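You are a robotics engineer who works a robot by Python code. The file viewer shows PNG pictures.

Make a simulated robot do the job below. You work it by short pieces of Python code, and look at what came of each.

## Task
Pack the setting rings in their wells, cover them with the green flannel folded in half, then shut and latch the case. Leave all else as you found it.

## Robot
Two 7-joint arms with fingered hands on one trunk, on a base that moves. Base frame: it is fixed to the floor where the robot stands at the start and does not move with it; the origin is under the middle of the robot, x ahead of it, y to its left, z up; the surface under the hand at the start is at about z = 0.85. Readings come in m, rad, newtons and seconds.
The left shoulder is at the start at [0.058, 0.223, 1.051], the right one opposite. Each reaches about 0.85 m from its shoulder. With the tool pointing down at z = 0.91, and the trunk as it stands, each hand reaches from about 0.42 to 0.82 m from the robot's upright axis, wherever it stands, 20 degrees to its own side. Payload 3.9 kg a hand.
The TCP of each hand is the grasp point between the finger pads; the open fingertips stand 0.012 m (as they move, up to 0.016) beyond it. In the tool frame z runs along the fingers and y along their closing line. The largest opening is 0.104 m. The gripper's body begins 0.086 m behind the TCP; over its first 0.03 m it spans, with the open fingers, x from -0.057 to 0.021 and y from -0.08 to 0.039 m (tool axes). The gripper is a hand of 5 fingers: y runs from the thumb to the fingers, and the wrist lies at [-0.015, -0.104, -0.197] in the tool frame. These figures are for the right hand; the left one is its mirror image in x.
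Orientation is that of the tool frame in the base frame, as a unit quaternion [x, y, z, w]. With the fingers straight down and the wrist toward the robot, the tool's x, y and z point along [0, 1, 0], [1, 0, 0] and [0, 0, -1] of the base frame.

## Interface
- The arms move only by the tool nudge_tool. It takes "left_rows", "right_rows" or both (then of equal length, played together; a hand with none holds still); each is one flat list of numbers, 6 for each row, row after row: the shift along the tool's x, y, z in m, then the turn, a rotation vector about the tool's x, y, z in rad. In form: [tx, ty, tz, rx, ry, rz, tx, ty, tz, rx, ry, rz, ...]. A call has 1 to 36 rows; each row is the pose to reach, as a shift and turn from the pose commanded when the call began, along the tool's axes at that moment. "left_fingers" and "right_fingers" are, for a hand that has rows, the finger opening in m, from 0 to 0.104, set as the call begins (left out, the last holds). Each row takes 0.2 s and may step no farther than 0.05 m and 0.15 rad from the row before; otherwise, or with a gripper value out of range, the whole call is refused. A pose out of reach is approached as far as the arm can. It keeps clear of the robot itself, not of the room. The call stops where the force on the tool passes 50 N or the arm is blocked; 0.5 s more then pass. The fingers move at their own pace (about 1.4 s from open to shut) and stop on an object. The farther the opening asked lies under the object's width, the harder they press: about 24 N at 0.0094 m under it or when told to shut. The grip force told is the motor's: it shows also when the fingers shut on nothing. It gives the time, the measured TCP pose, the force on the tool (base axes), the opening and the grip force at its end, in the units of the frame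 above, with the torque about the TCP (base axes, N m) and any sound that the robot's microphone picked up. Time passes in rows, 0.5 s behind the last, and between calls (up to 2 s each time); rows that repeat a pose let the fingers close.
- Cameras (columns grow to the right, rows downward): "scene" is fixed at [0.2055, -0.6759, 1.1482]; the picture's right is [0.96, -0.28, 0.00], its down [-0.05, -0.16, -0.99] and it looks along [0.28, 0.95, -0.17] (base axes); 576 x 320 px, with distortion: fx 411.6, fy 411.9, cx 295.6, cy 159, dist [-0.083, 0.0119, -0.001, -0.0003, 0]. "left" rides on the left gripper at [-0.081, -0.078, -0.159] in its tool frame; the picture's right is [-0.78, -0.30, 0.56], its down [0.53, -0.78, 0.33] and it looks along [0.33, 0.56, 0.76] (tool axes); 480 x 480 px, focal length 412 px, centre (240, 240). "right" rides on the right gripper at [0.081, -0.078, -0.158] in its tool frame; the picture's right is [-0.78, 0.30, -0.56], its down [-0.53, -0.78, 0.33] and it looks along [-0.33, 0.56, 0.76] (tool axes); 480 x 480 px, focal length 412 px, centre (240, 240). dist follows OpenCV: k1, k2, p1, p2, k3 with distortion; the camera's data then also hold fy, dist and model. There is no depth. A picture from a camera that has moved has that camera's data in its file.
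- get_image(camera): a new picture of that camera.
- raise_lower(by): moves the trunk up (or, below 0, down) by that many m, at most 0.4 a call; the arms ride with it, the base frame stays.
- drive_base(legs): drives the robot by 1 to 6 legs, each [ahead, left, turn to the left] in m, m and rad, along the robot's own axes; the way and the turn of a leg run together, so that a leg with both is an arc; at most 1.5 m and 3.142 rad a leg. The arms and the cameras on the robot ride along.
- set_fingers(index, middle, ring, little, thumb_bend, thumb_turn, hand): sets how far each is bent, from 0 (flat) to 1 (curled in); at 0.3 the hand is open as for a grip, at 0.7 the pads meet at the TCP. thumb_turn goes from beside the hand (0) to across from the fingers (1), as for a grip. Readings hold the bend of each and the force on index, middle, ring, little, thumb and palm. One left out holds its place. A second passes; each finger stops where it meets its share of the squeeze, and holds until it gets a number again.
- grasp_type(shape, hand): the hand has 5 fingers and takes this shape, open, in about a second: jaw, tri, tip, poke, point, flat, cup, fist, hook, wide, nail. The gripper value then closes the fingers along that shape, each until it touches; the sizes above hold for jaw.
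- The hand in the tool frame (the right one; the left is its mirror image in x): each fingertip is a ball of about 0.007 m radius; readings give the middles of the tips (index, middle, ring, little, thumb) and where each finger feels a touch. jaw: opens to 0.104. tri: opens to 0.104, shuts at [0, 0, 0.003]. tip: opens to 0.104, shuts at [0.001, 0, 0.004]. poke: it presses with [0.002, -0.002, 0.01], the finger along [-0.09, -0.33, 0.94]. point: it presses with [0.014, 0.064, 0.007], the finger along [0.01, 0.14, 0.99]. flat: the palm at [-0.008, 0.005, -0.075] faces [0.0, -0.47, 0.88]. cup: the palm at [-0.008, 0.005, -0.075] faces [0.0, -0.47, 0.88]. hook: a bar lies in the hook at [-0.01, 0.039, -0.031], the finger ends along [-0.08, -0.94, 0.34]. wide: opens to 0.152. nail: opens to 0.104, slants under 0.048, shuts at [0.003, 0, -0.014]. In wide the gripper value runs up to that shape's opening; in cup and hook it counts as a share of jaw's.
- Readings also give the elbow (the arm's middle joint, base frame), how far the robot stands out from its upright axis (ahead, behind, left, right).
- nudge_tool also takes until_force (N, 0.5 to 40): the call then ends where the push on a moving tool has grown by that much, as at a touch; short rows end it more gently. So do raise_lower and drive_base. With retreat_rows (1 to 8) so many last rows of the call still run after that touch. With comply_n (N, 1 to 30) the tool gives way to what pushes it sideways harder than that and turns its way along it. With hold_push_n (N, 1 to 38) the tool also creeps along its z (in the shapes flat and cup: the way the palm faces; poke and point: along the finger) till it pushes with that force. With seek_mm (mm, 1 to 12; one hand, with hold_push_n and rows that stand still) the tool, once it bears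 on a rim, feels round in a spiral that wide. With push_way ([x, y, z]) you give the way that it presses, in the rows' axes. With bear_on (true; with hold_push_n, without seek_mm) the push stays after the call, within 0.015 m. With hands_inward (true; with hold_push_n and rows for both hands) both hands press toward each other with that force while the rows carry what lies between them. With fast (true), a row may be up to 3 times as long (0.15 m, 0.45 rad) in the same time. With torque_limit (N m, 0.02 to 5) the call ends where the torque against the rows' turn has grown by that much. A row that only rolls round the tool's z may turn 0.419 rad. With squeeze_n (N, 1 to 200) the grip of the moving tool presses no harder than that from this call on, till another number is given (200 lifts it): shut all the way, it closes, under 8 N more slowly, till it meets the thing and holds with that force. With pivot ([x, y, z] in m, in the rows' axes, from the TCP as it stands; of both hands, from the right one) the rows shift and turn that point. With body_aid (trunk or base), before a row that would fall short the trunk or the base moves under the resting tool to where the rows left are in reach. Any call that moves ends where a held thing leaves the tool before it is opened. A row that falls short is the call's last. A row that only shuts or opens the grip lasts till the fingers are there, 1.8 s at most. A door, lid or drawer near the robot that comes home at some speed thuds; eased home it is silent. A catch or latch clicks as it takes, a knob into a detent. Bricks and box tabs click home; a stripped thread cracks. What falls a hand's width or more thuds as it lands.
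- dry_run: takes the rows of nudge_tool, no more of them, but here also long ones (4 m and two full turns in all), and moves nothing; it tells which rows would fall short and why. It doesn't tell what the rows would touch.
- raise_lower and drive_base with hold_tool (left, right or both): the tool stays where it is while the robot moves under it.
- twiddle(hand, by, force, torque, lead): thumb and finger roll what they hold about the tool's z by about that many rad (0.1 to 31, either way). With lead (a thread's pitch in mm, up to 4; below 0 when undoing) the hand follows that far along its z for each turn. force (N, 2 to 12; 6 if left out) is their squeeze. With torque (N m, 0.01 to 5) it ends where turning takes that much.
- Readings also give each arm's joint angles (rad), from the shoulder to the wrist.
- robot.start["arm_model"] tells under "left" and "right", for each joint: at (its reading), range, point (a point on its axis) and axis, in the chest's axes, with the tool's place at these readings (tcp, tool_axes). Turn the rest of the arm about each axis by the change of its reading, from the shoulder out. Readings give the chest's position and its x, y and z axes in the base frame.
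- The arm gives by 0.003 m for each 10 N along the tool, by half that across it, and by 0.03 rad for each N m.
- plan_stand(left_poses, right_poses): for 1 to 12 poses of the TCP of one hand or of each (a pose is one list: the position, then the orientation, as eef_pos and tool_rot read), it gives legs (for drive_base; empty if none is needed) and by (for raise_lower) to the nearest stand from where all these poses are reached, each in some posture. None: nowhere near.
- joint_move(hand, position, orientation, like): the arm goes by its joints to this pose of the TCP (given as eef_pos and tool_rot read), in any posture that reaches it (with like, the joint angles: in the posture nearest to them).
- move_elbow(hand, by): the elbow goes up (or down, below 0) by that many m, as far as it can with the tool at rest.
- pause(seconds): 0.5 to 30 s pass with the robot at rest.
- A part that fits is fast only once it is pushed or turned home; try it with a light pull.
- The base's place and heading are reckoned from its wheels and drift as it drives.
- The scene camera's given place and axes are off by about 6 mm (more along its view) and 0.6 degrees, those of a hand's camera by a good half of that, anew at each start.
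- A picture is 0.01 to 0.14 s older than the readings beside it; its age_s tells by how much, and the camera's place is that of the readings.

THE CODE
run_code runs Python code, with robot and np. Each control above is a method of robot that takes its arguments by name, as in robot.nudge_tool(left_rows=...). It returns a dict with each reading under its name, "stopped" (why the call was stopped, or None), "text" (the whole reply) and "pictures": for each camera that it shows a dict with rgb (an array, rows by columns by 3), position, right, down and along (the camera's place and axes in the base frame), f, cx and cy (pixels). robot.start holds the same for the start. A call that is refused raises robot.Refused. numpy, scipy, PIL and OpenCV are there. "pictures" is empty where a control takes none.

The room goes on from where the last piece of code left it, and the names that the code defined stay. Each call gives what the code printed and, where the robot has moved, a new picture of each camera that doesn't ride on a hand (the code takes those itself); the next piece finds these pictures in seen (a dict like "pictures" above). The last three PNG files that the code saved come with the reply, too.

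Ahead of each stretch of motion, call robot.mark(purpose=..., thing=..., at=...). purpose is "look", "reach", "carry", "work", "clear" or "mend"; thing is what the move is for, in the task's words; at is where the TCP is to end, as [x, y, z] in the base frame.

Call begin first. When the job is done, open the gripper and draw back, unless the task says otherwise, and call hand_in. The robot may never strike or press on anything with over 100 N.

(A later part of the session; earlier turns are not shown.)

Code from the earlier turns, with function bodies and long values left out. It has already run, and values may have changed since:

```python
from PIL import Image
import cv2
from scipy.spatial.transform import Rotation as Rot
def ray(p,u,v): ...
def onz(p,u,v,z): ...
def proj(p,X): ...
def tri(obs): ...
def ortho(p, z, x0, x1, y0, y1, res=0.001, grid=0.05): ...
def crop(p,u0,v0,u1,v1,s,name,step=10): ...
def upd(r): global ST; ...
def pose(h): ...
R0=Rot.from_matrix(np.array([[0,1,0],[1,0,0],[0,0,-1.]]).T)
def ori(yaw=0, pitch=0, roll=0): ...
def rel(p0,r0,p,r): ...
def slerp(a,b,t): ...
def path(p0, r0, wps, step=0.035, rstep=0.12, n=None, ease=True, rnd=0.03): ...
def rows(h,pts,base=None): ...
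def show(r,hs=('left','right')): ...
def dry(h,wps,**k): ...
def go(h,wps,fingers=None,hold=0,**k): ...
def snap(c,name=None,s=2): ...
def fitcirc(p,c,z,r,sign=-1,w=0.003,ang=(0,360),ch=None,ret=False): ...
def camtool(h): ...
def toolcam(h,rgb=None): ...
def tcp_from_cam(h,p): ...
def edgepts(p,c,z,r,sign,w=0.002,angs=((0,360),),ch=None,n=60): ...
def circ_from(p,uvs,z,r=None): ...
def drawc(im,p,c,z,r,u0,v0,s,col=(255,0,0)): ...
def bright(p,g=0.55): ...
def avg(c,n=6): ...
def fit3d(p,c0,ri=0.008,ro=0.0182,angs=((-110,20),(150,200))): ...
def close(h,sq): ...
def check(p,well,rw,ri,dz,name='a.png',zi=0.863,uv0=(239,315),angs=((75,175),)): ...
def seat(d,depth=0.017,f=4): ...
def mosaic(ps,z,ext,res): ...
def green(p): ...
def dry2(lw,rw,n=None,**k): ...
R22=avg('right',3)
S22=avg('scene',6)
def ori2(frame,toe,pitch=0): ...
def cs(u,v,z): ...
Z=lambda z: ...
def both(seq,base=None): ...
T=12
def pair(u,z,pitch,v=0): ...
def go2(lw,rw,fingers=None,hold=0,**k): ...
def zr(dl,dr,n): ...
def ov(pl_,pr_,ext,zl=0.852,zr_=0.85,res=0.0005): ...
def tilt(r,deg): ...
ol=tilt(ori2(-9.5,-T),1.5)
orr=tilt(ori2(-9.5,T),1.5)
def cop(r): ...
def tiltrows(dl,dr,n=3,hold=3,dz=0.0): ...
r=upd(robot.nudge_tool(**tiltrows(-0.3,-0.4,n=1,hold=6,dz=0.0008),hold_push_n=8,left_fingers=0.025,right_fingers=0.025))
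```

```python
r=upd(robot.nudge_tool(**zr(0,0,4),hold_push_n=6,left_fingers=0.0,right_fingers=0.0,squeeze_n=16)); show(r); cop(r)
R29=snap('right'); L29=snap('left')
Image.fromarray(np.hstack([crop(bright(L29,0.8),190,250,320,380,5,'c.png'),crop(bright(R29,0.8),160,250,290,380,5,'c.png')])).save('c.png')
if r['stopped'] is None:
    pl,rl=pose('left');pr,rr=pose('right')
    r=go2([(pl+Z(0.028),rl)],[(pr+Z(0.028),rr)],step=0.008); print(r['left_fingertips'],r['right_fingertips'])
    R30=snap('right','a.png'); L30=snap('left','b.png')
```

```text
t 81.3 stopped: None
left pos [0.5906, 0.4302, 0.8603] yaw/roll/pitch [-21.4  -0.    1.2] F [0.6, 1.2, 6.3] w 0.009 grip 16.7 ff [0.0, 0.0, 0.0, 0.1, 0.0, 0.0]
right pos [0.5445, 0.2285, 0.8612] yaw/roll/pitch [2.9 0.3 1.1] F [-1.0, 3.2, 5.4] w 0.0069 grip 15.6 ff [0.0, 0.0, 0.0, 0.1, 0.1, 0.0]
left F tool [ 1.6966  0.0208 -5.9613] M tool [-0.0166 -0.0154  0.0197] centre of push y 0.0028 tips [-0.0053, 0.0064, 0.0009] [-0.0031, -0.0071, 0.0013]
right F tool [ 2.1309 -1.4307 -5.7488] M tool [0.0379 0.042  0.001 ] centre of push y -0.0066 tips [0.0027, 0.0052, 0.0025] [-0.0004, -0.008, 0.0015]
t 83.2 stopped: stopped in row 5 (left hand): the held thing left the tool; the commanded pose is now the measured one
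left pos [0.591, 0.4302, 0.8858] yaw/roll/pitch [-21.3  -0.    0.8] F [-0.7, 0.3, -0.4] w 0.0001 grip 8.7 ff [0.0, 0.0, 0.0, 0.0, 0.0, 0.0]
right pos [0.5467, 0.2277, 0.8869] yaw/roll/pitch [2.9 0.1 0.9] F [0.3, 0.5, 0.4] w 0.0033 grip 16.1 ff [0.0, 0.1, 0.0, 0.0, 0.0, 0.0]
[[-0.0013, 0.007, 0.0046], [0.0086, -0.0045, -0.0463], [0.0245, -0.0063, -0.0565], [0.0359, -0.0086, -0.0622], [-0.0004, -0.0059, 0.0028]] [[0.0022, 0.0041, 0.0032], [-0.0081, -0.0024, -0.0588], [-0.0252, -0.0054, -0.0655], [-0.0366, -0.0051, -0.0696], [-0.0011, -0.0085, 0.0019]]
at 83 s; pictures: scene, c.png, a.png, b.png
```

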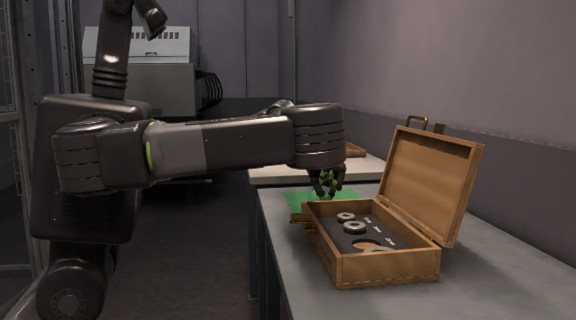

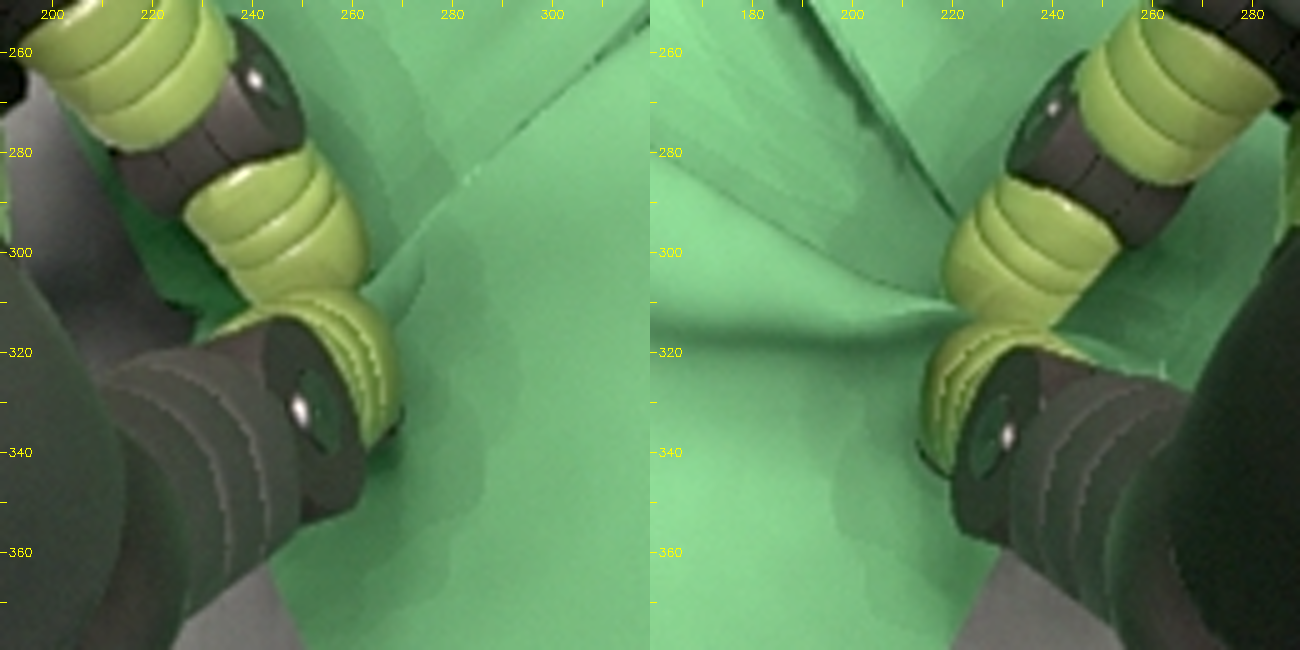

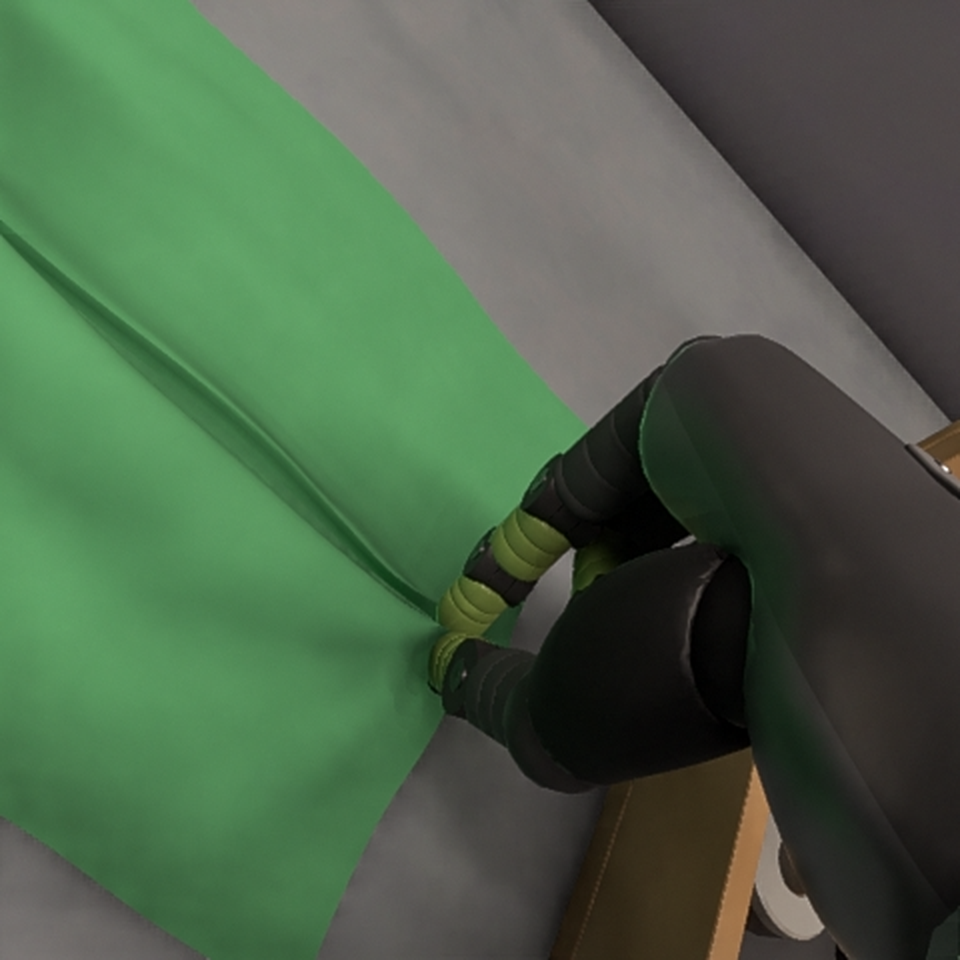

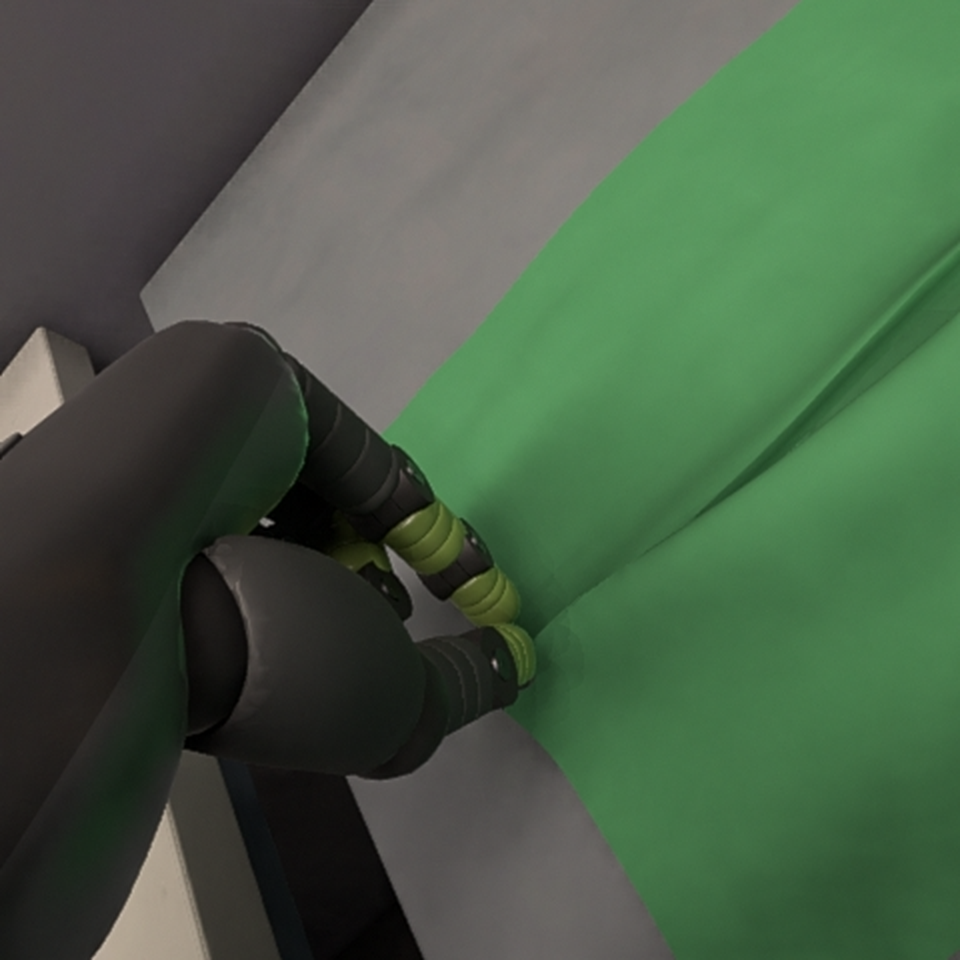

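```python
R30=avg('right',3); L30=avg('left',3); S30=avg('scene',6)
Image.fromarray(ov(L30,R30,(0.42,0.76,0.16,0.50))).save('a.png')
crop(bright(S30,0.8),265,160,375,225,12,'b.png',step=5)
Image.fromarray(np.hstack([crop(bright(L30,0.8),200,230,340,400,5,'c.png'),crop(bright(R30,0.8),140,230,280,400,5,'c.png')])).save('c.png')
```

```text
pos spread [0. 0. 0.]
pos spread [0. 0. 0.]
pos spread [0. 0. 0.]
at 83 s; pictures: a.png, b.png, c.png
```

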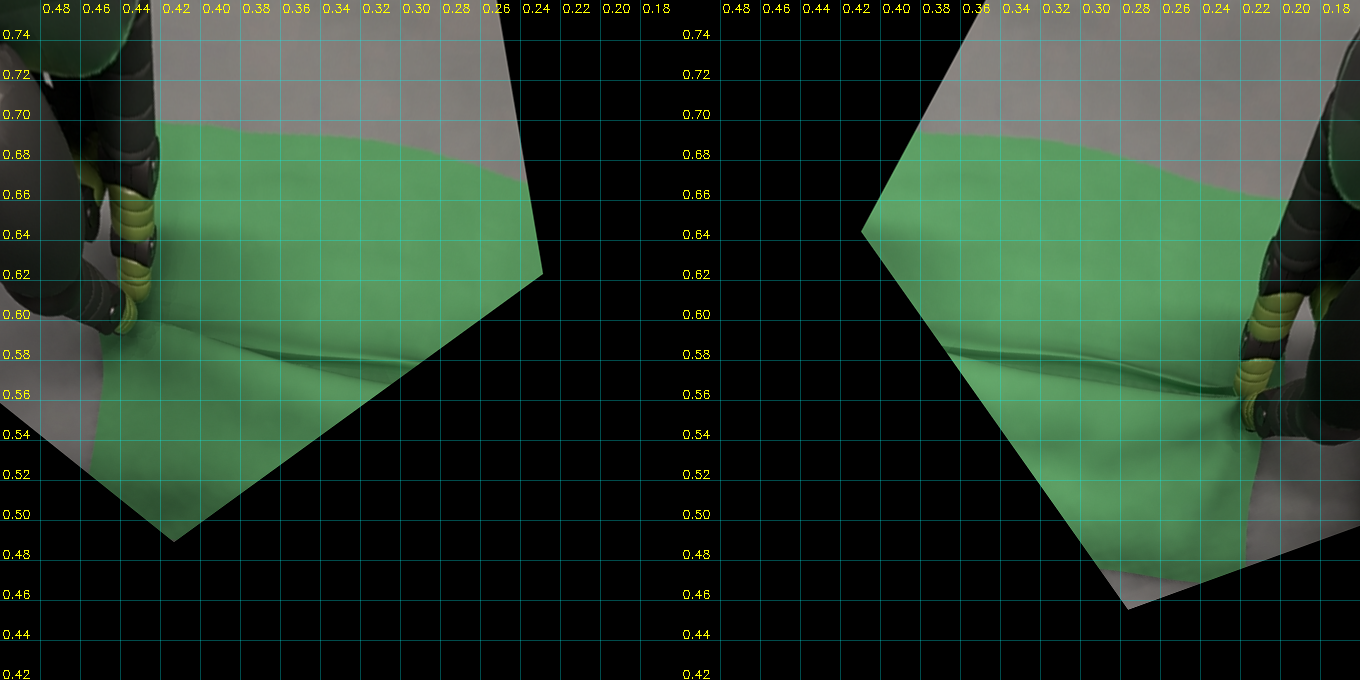

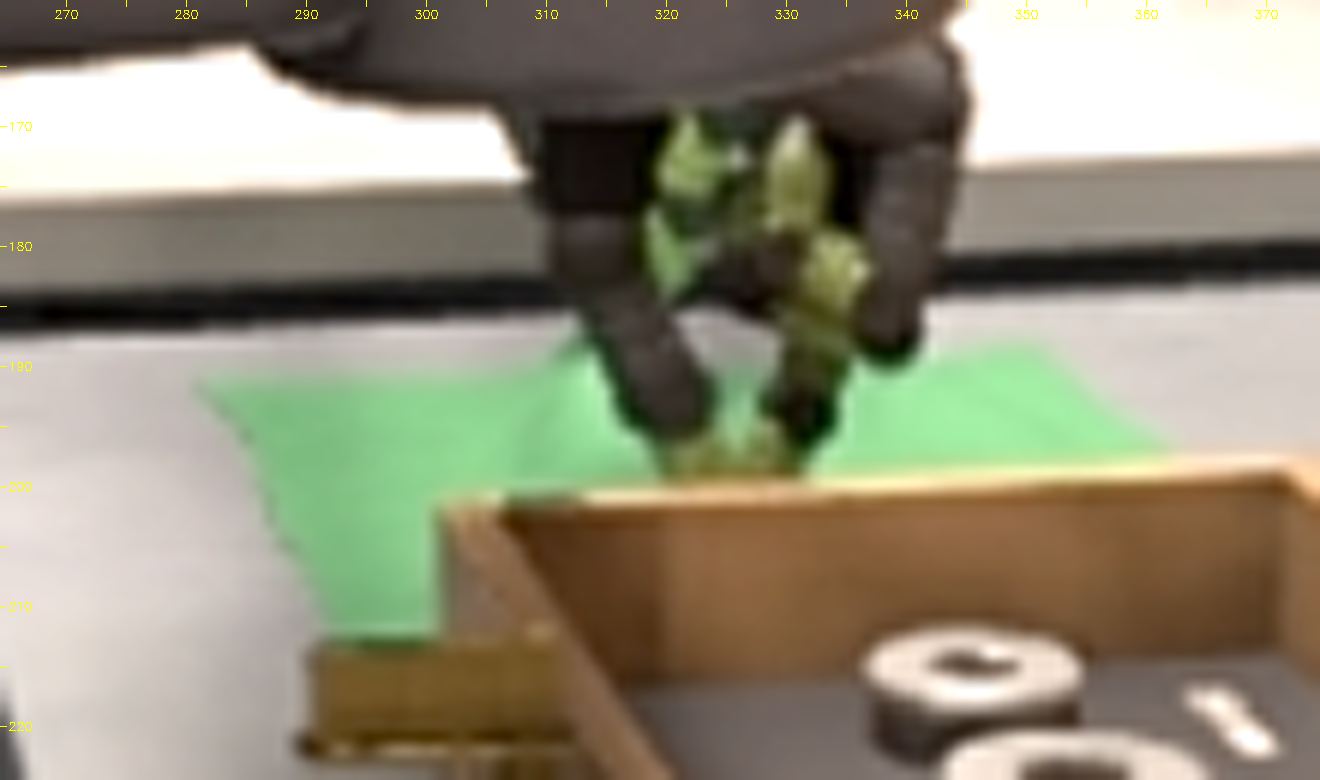

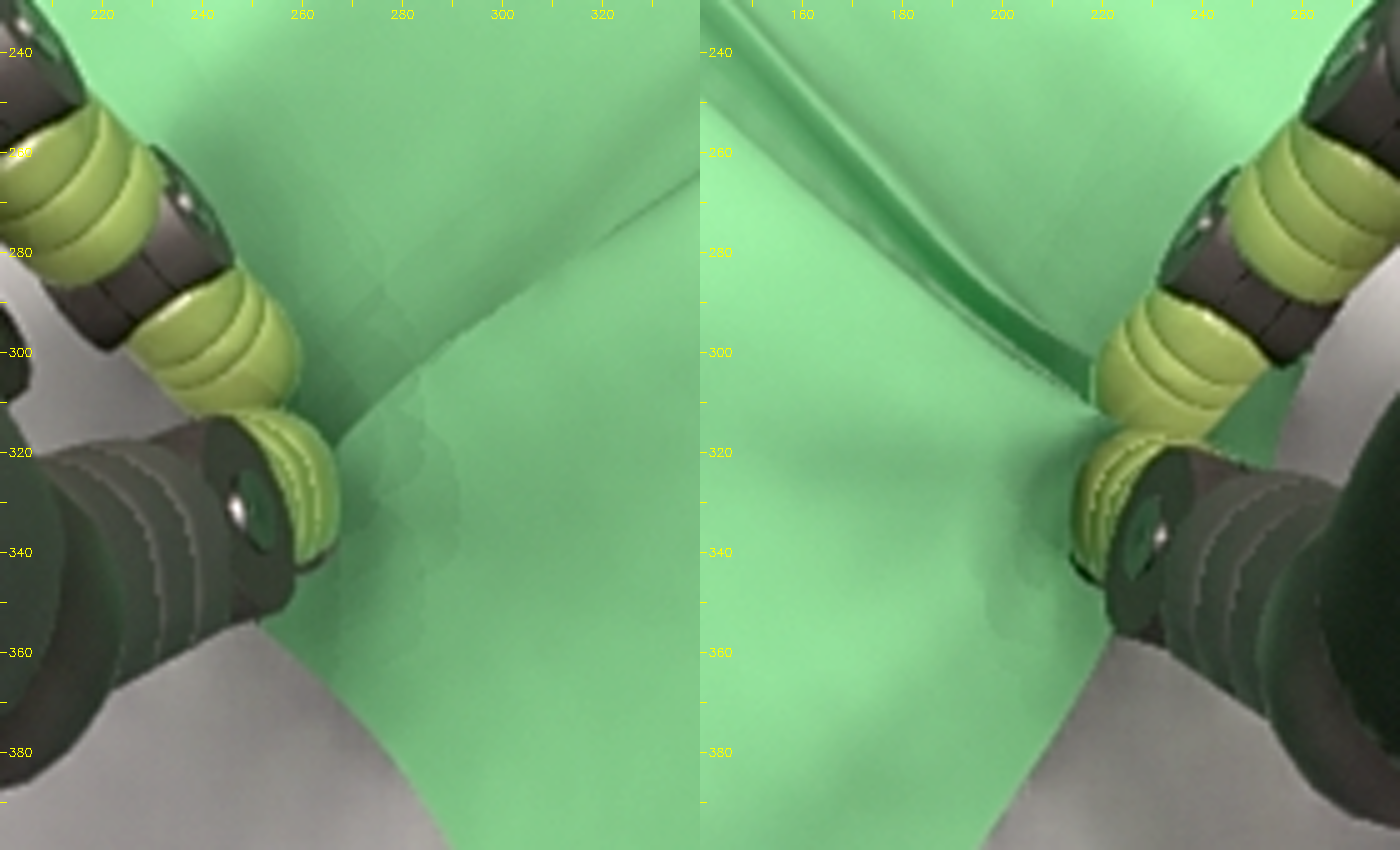

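```python
robot.mark(purpose='mend',thing='green flannel',at=[0.592,0.429,0.863])
pl,rl=pose('left')
pts=[(pl,rl),(pl,rl)]+path(pl,rl,[([0.592,0.429,0.8635],ori2(-9.5,-T)*Rot.from_euler('x',-0.5,degrees=True))],n=5)
r=upd(robot.nudge_tool(left_rows=rows('left',pts),left_fingers=0.036)); show(r); print(r['left_fingertips'])
L31=snap('left','a.png'); R31=snap('right','b.png'); S31=avg('scene',5); crop(bright(S31,0.8),265,160,375,225,12,'c.png',step=5);
```

```text
t 85.8 stopped: None
left pos [0.5915, 0.4307, 0.8631] yaw/roll/pitch [-21.3  -0.    0.8] F [0.2, -0.4, -0.1] w 0.0339 grip 0.1 ff [0.0, 0.0, 0.0, 0.0, 0.0, 0.0]
right pos [0.5467, 0.2278, 0.8868] yaw/roll/pitch [2.9 0.1 0.9] F [-0.1, -0.6, 0.3] w 0.0033 grip 15.7 ff [0.0, 0.0, 0.0, 0.0, 0.0, 0.1]
[[0.0001, 0.0243, 0.0041], [0.0087, -0.002, -0.0468], [0.0245, -0.0063, -0.0565], [0.036, -0.0078, -0.0618], [-0.0002, -0.0257, 0.0032]]
pos spread [0. 0. 0.]
at 86 s; pictures: scene, a.png, b.png, c.png
```

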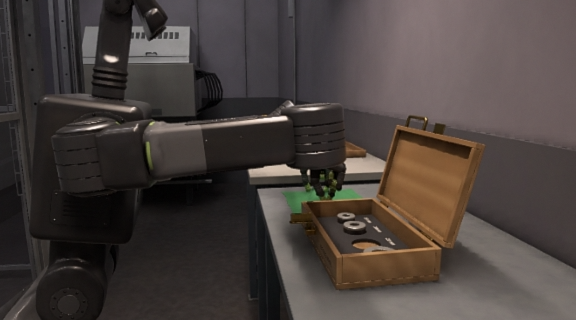

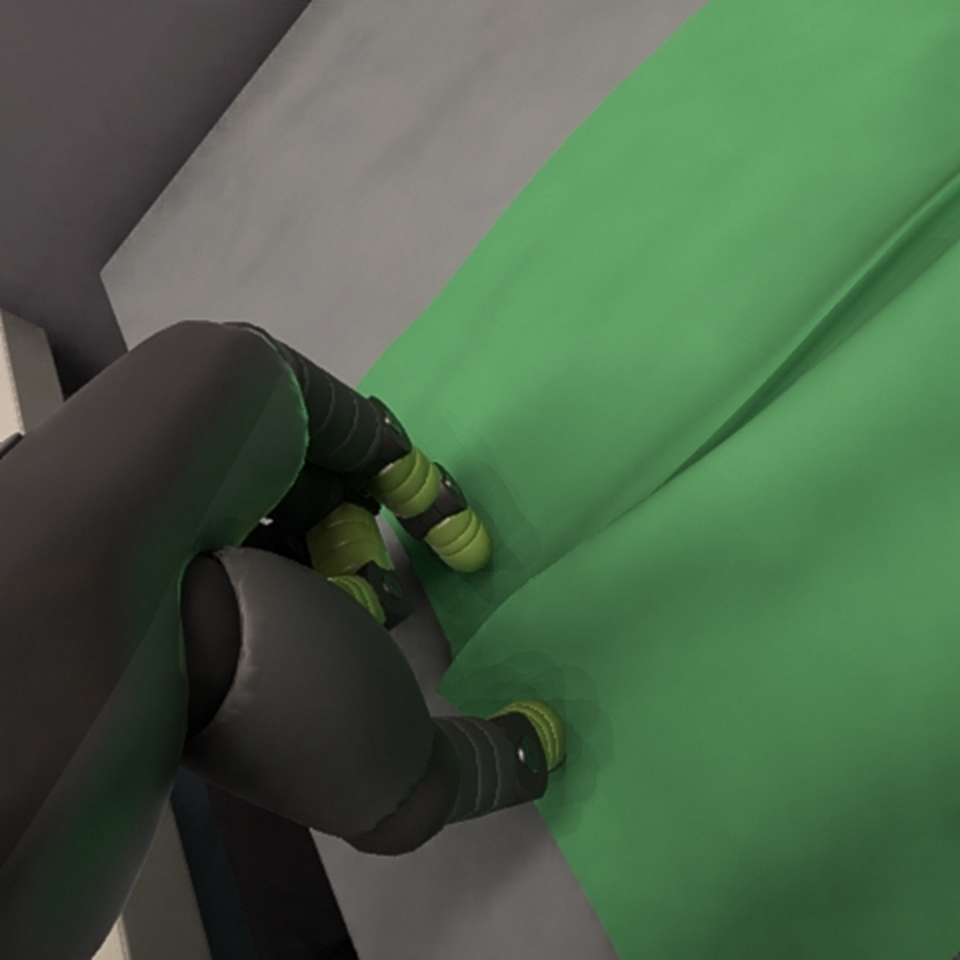

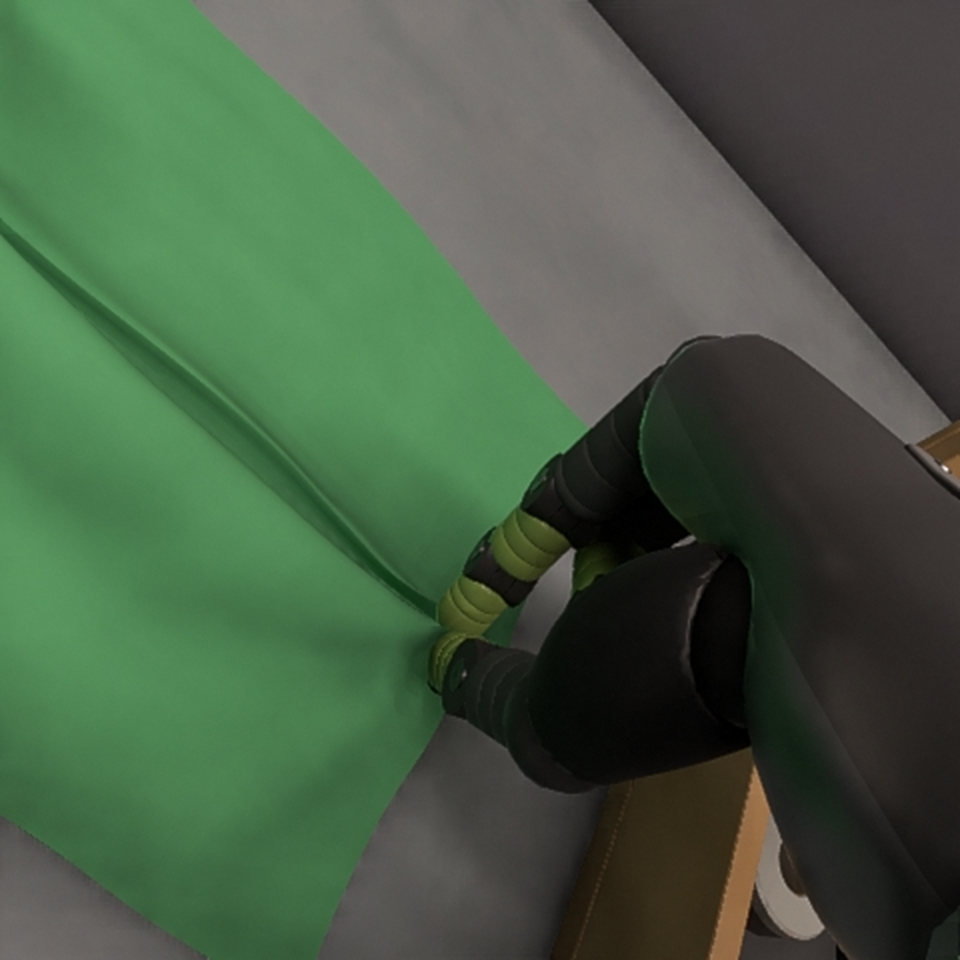

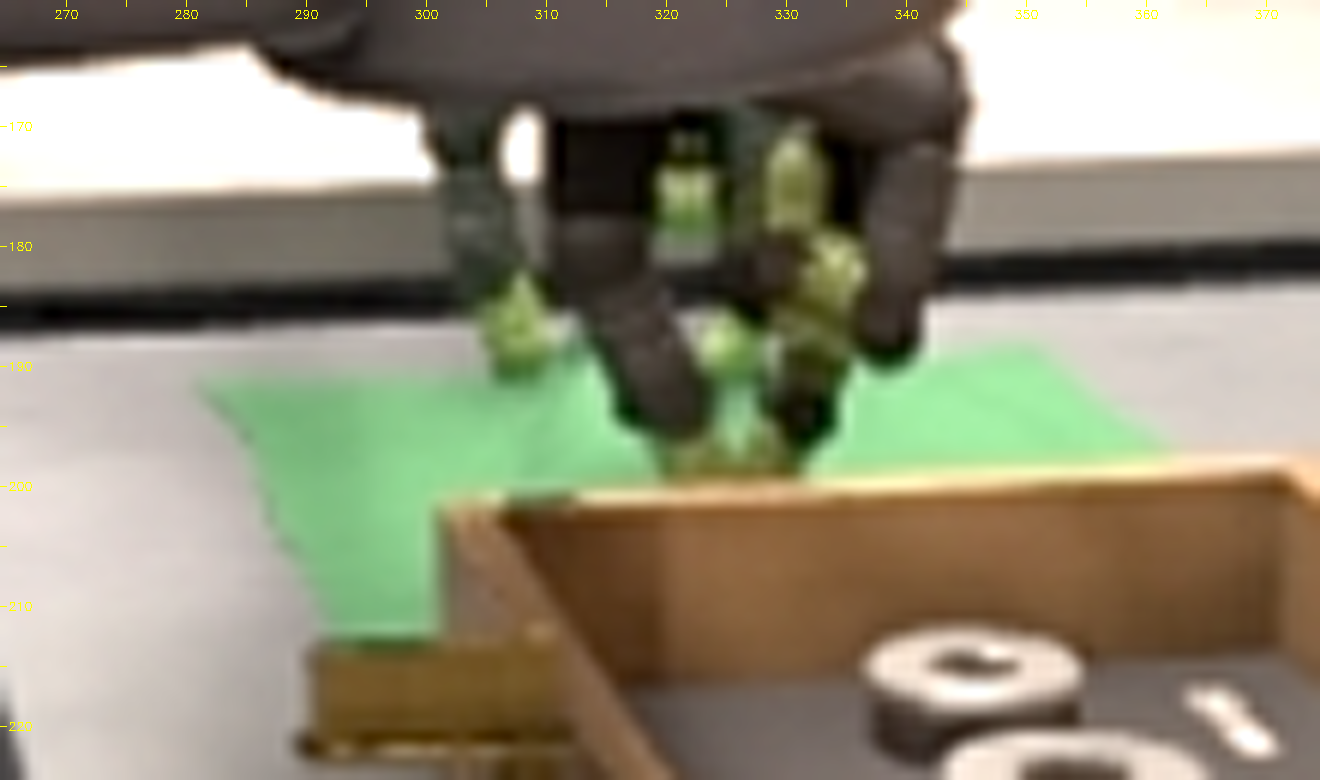

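```python
robot.mark(purpose='work',thing='green flannel',at=[0.592,0.43,0.862])
r=upd(robot.nudge_tool(left_rows=[0,0,0.0015,np.radians(0.3),0,0]*7,left_fingers=0.0,hold_push_n=5,squeeze_n=14)); show(r); cop(r)
L32=snap('left','a.png'); crop(bright(L32,0.8),190,250,320,390,6,'b.png');
```

```text
t 87.8 stopped: None
left pos [0.5912, 0.4297, 0.8632] yaw/roll/pitch [-21.6  -0.2   0.3] F [-3.2, 1.0, 6.5] w 0.0001 grip 13.7 ff [0.1, 0.0, 0.1, 0.1, 0.1, 0.0]
right pos [0.5463, 0.2278, 0.8868] yaw/roll/pitch [2.9 0.1 0.9] F [0.1, -0.4, -0.3] w 0.0033 grip 16.1 ff [0.0, 0.1, 0.0, 0.0, 0.1, 0.1]
left F tool [ 0.1064  0.6846 -4.657 ] M tool [ 0.1059 -0.0311 -0.0305] centre of push y -0.0227 tips [-0.0014, 0.0086, 0.0042] [0.0001, -0.0055, 0.0041]
right F tool [-0.2267  0.1309 -0.1482] M tool [-0.009  -0.0205 -0.0003] centre of push y 0.0605 tips [0.0022, 0.0041, 0.0032] [-0.0011, -0.0085, 0.0019]
at 88 s; pictures: scene, a.png, b.png
```

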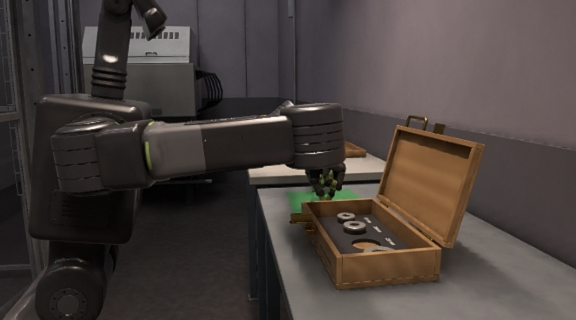

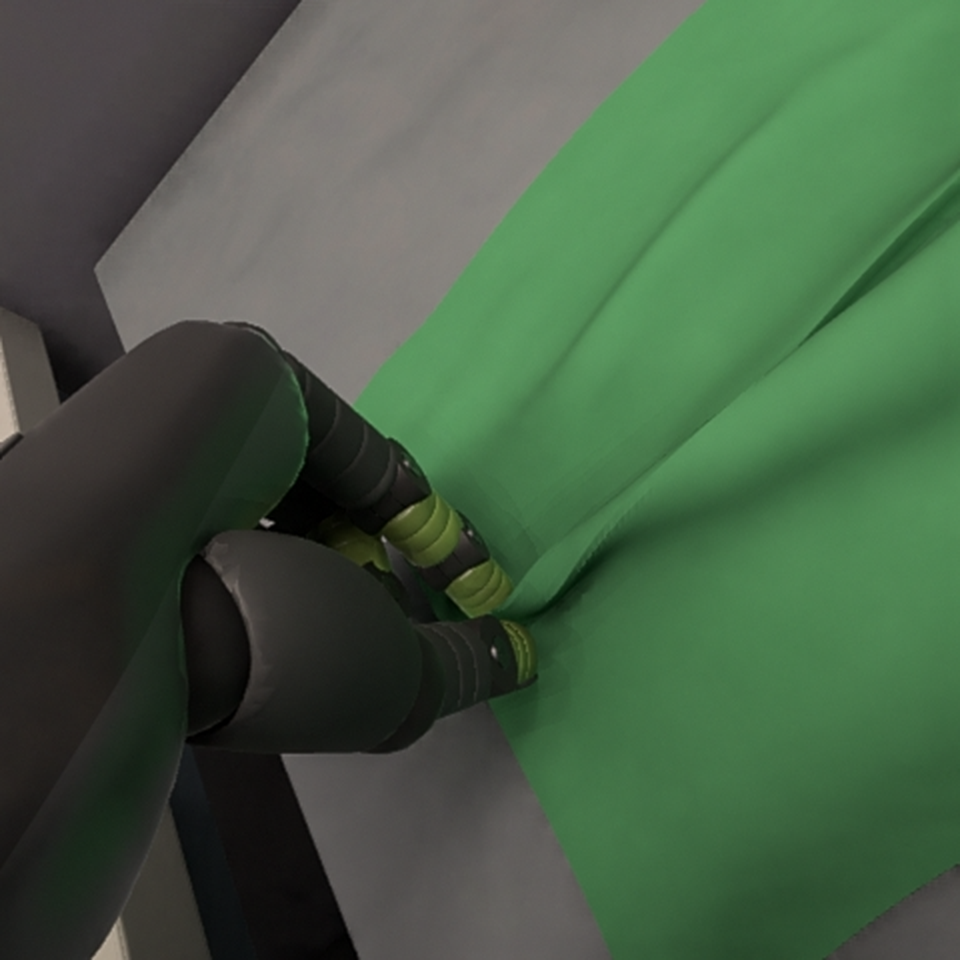

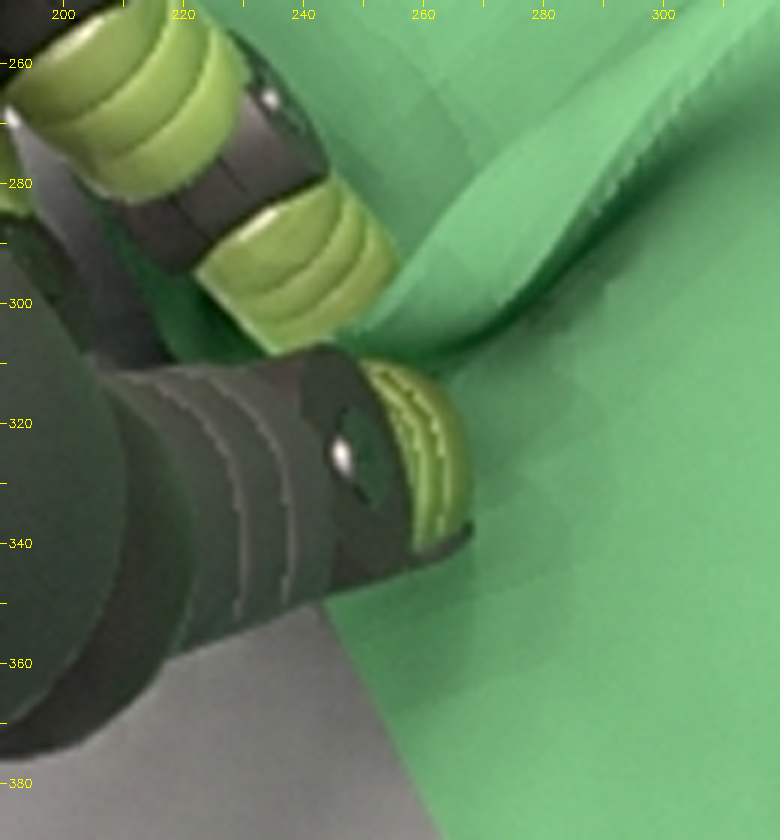

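```python
pl,rl=pose('left');pr,rr=pose('right')
r=go2([([pl[0],pl[1],0.905],rl)],[([pr[0],pr[1],0.905],rr)],step=0.008); print(r['left_fingertips'],r['right_fingertips'])
R33=avg('right',3); L33=avg('left',3); S33=avg('scene',6)
Image.fromarray(ov(L33,R33,(0.42,0.76,0.16,0.50))).save('a.png')
crop(bright(S33,0.8),265,160,375,225,12,'b.png',step=5)
Image.fromarray(np.hstack([cv2.resize(x['rgb'],None,fx=1.5,fy=1.5,interpolation=cv2.INTER_CUBIC) for x in (L33,R33)])).save('c.png')
```

```text
t 91.6 stopped: None
left pos [0.5899, 0.4284, 0.9017] yaw/roll/pitch [-21.6  -0.2   0.3] F [0.1, 0.8, 0.3] w 0.0001 grip 13.7 ff [0.1, 0.0, 0.1, 0.1, 0.1, 0.0]
right pos [0.5454, 0.2271, 0.9043] yaw/roll/pitch [2.9 0.1 0.9] F [-0.7, -0.3, -0.4] w 0.0033 grip 16.5 ff [0.0, 0.0, 0.0, 0.1, 0.0, 0.0]
[[-0.0016, 0.0081, 0.0042], [0.0079, -0.0025, -0.0591], [0.0252, -0.0048, -0.0662], [0.0371, -0.0064, -0.0702], [0.0, -0.0071, 0.0036]] [[0.0022, 0.0041, 0.0032], [-0.0081, -0.0024, -0.0588], [-0.0252, -0.0054, -0.0655], [-0.0366, -0.0051, -0.0696], [-0.0011, -0.0085, 0.0019]]
pos spread [0. 0. 0.]
pos spread [0. 0. 0.]
pos spread [0. 0. 0.]
at 92 s; pictures: scene, a.png, b.png, c.png
```

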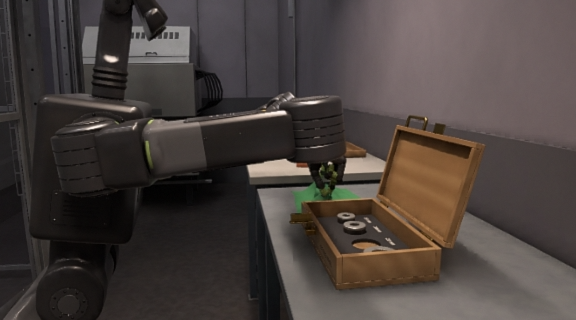

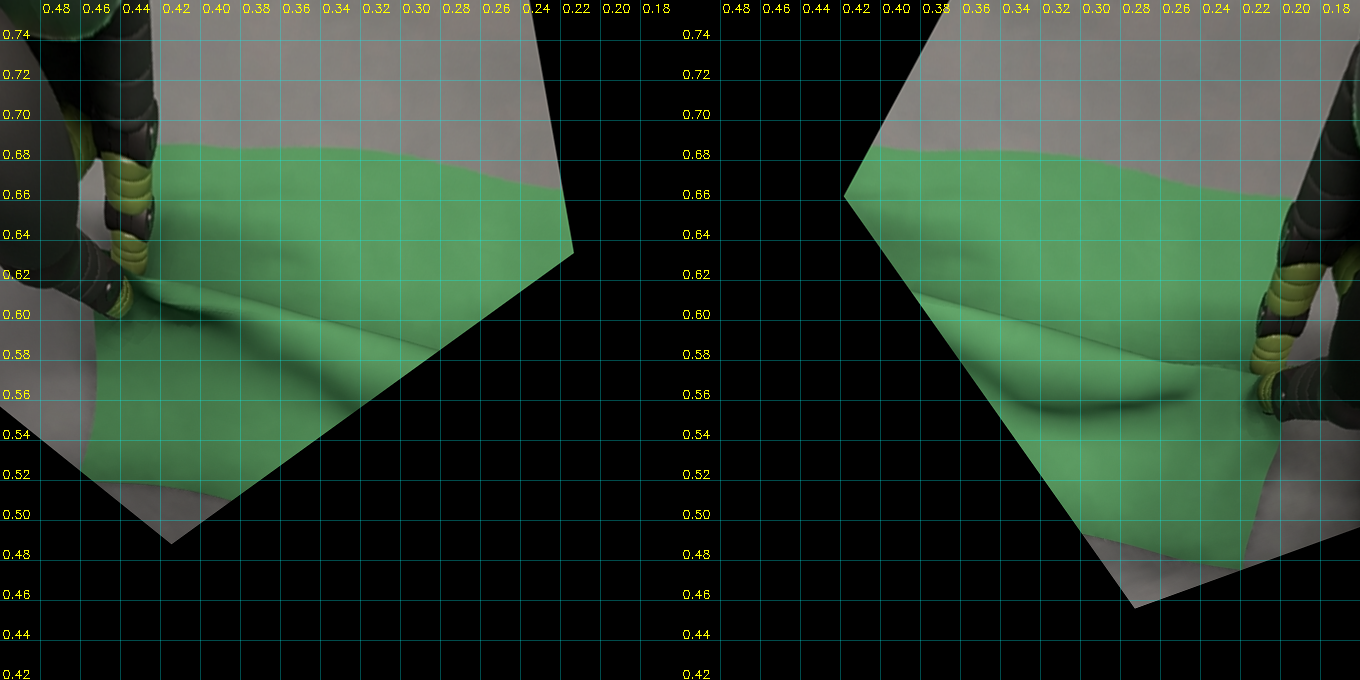

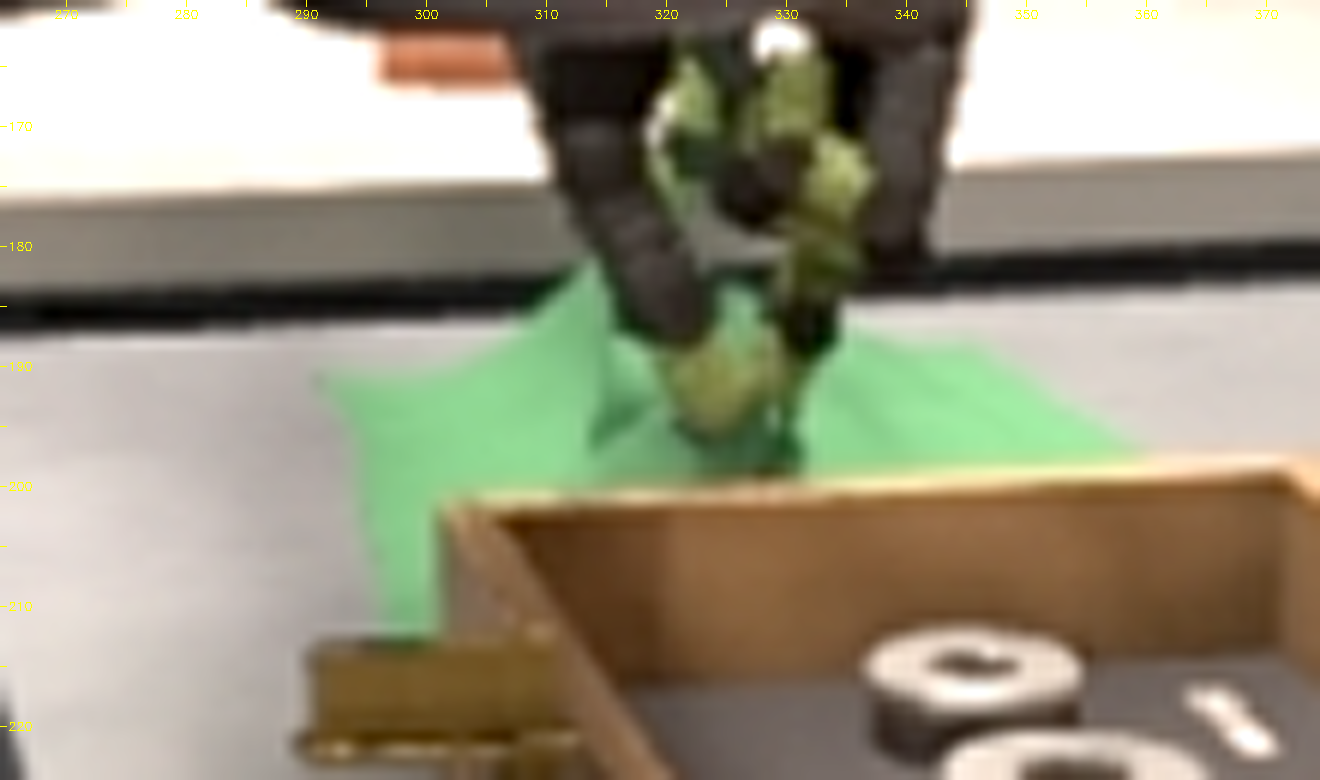

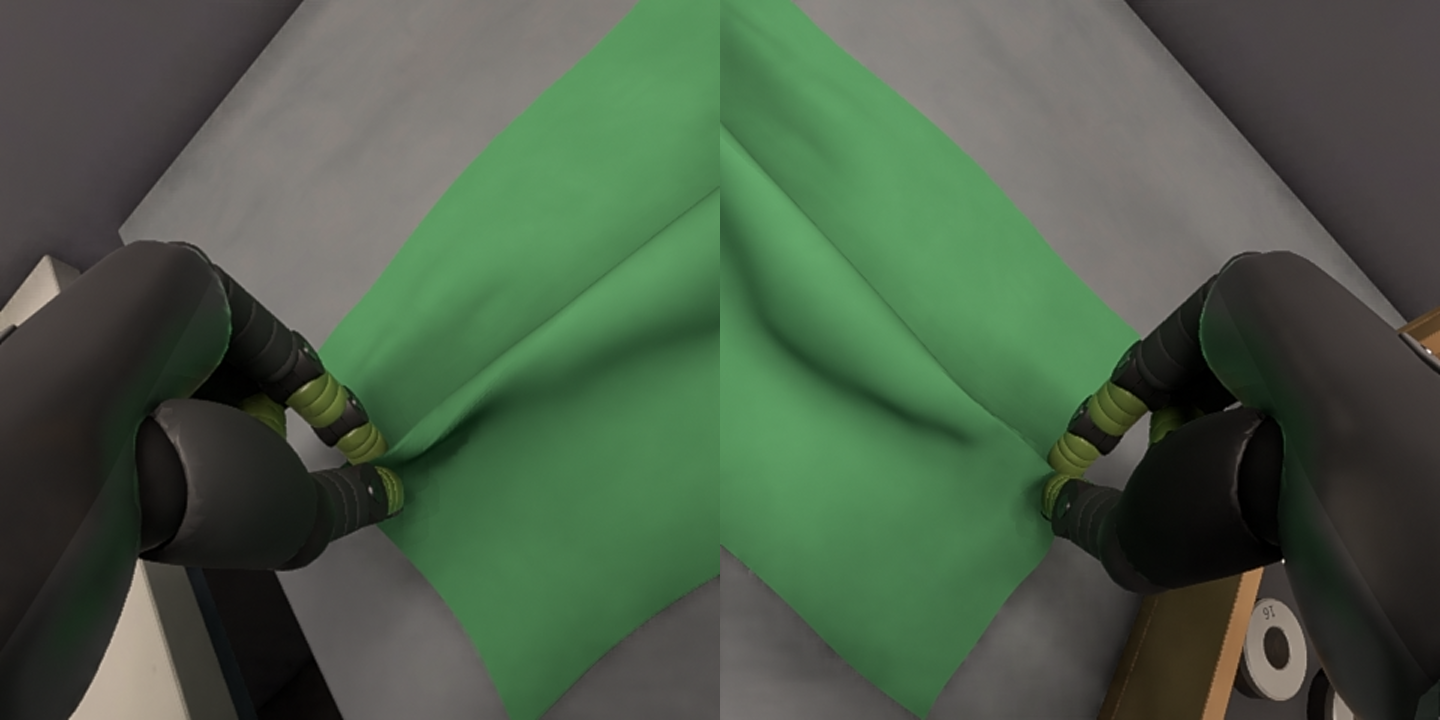

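```python
seq=[(([0.61,0.427,0.885],ori2(-9.5,-T)),([0.567,0.225,0.885],ori2(-9.5,T))),
     (([0.56,0.44,0.915],ori2(-9.5,-T)),([0.515,0.24,0.915],ori2(-9.5,T))),
     (([0.54,0.442,0.862],ori2(-9.5,-T)),([0.497,0.243,0.862],ori2(-9.5,T))),
     (([0.45,0.456,0.862],ori2(-9.5,-T)),([0.42,0.255,0.862],ori2(-9.5,T)))]
lr,rw=both(seq); print(robot.dry_run(left_rows=lr,right_rows=rw)['text'])
print('bench edge',onz(R22,0,441,0.847),onz(R22,66,479,0.847),onz(S22,259,190,0.853),onz(S22,266,220,0.853))
```

```text
every row is in reach
left fingertips at the last pose, as now bent (base frame): [[0.458, 0.453, 0.858], [0.452, 0.465, 0.921], [0.455, 0.482, 0.929], [0.458, 0.493, 0.933], [0.444, 0.459, 0.858]]
right fingertips at the last pose, as now bent (base frame): [[0.425, 0.257, 0.859], [0.419, 0.247, 0.921], [0.417, 0.229, 0.928], [0.417, 0.217, 0.932], [0.412, 0.253, 0.86]]
bench edge [0.3902 0.176  0.847 ] [0.3843 0.1312 0.847 ] [0.4391 0.5074 0.853 ] [0.3972 0.2179 0.853 ]
at 94 s; pictures: scene
```

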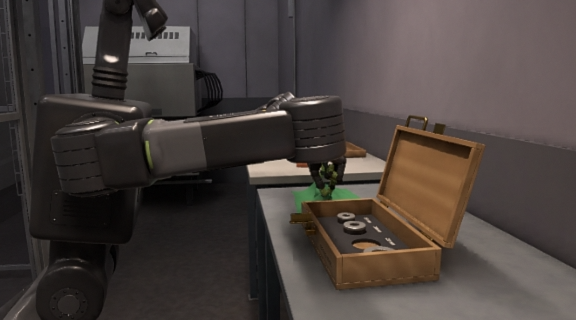

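```python
robot.mark(purpose='mend',thing='green flannel',at=[0.50,0.243,0.862])
pl,rl=pose('left');pr,rr=pose('right')
r=go2([(pl+[0.022,-0.003,-0.016],rl)],[(pr+[0.024,-0.003,-0.018],rr)],n=3)
pl,rl=pose('left');pr,rr=pose('right')
r=upd(robot.nudge_tool(left_rows=[0]*6,right_rows=[0]*6,left_fingers=0.02,right_fingers=0.02)); show(r)
r=go2([(pl+[-0.005,0.001,0.03],rl),([0.545,0.441,0.905],ori2(-9.5,-T))],[(pr+[-0.005,0.001,0.03],rr),([0.502,0.243,0.905],ori2(-9.5,T))],step=0.03,rnd=0.015)
R34=avg('right',2); L34=avg('left',2); S34=avg('scene',4)
Image.fromarray(ov(L34,R34,(0.42,0.76,0.16,0.50))).save('a.png')
crop(bright(S34,0.8),265,160,375,225,12,'b.png',step=5);
```

```text
t 95.4 stopped: None
left pos [0.6136, 0.4273, 0.8865] yaw/roll/pitch [-21.6  -0.2   0.3] F [1.4, -0.2, -0.8] w 0.0001 grip 14.2 ff [0.0, 0.0, 0.0, 0.0, 0.1, 0.0]
right pos [0.5689, 0.2248, 0.8858] yaw/roll/pitch [2.9 0.1 0.9] F [0.4, 0.5, -0.5] w 0.0033 grip 16.2 ff [0.1, 0.0, 0.0, 0.0, 0.0, 0.0]
t 96.8 stopped: None
left pos [0.613, 0.4265, 0.8867] yaw/roll/pitch [-21.6  -0.2   0.3] F [0.7, -0.2, -0.1] w 0.0217 grip 0.0 ff [0.1, 0.0, 0.1, 0.0, 0.0, 0.1]
right pos [0.5686, 0.2249, 0.8857] yaw/roll/pitch [2.9 0.1 0.9] F [0.1, 0.4, -0.2] w 0.0216 grip 0.1 ff [0.0, 0.0, 0.0, 0.0, 0.1, 0.0]
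t 98.2 stopped: None
left pos [0.5439, 0.4429, 0.903] yaw/roll/pitch [-21.4   0.5   0.1] F [-1.2, 0.3, -0.2] w 0.0217 grip 0.0 ff [0.0, 0.1, 0.0, 0.0, 0.0, 0.0]
right pos [0.5047, 0.2434, 0.9065] yaw/roll/pitch [ 2.3  0.  -0. ] F [0.5, -0.1, 0.7] w 0.0216 grip 0.0 ff [0.1, 0.1, 0.0, 0.0, 0.0, 0.0]
pos spread [0. 0. 0.]
pos spread [0. 0. 0.]
pos spread [0. 0. 0.]
at 98 s; pictures: scene, a.png, b.png
```

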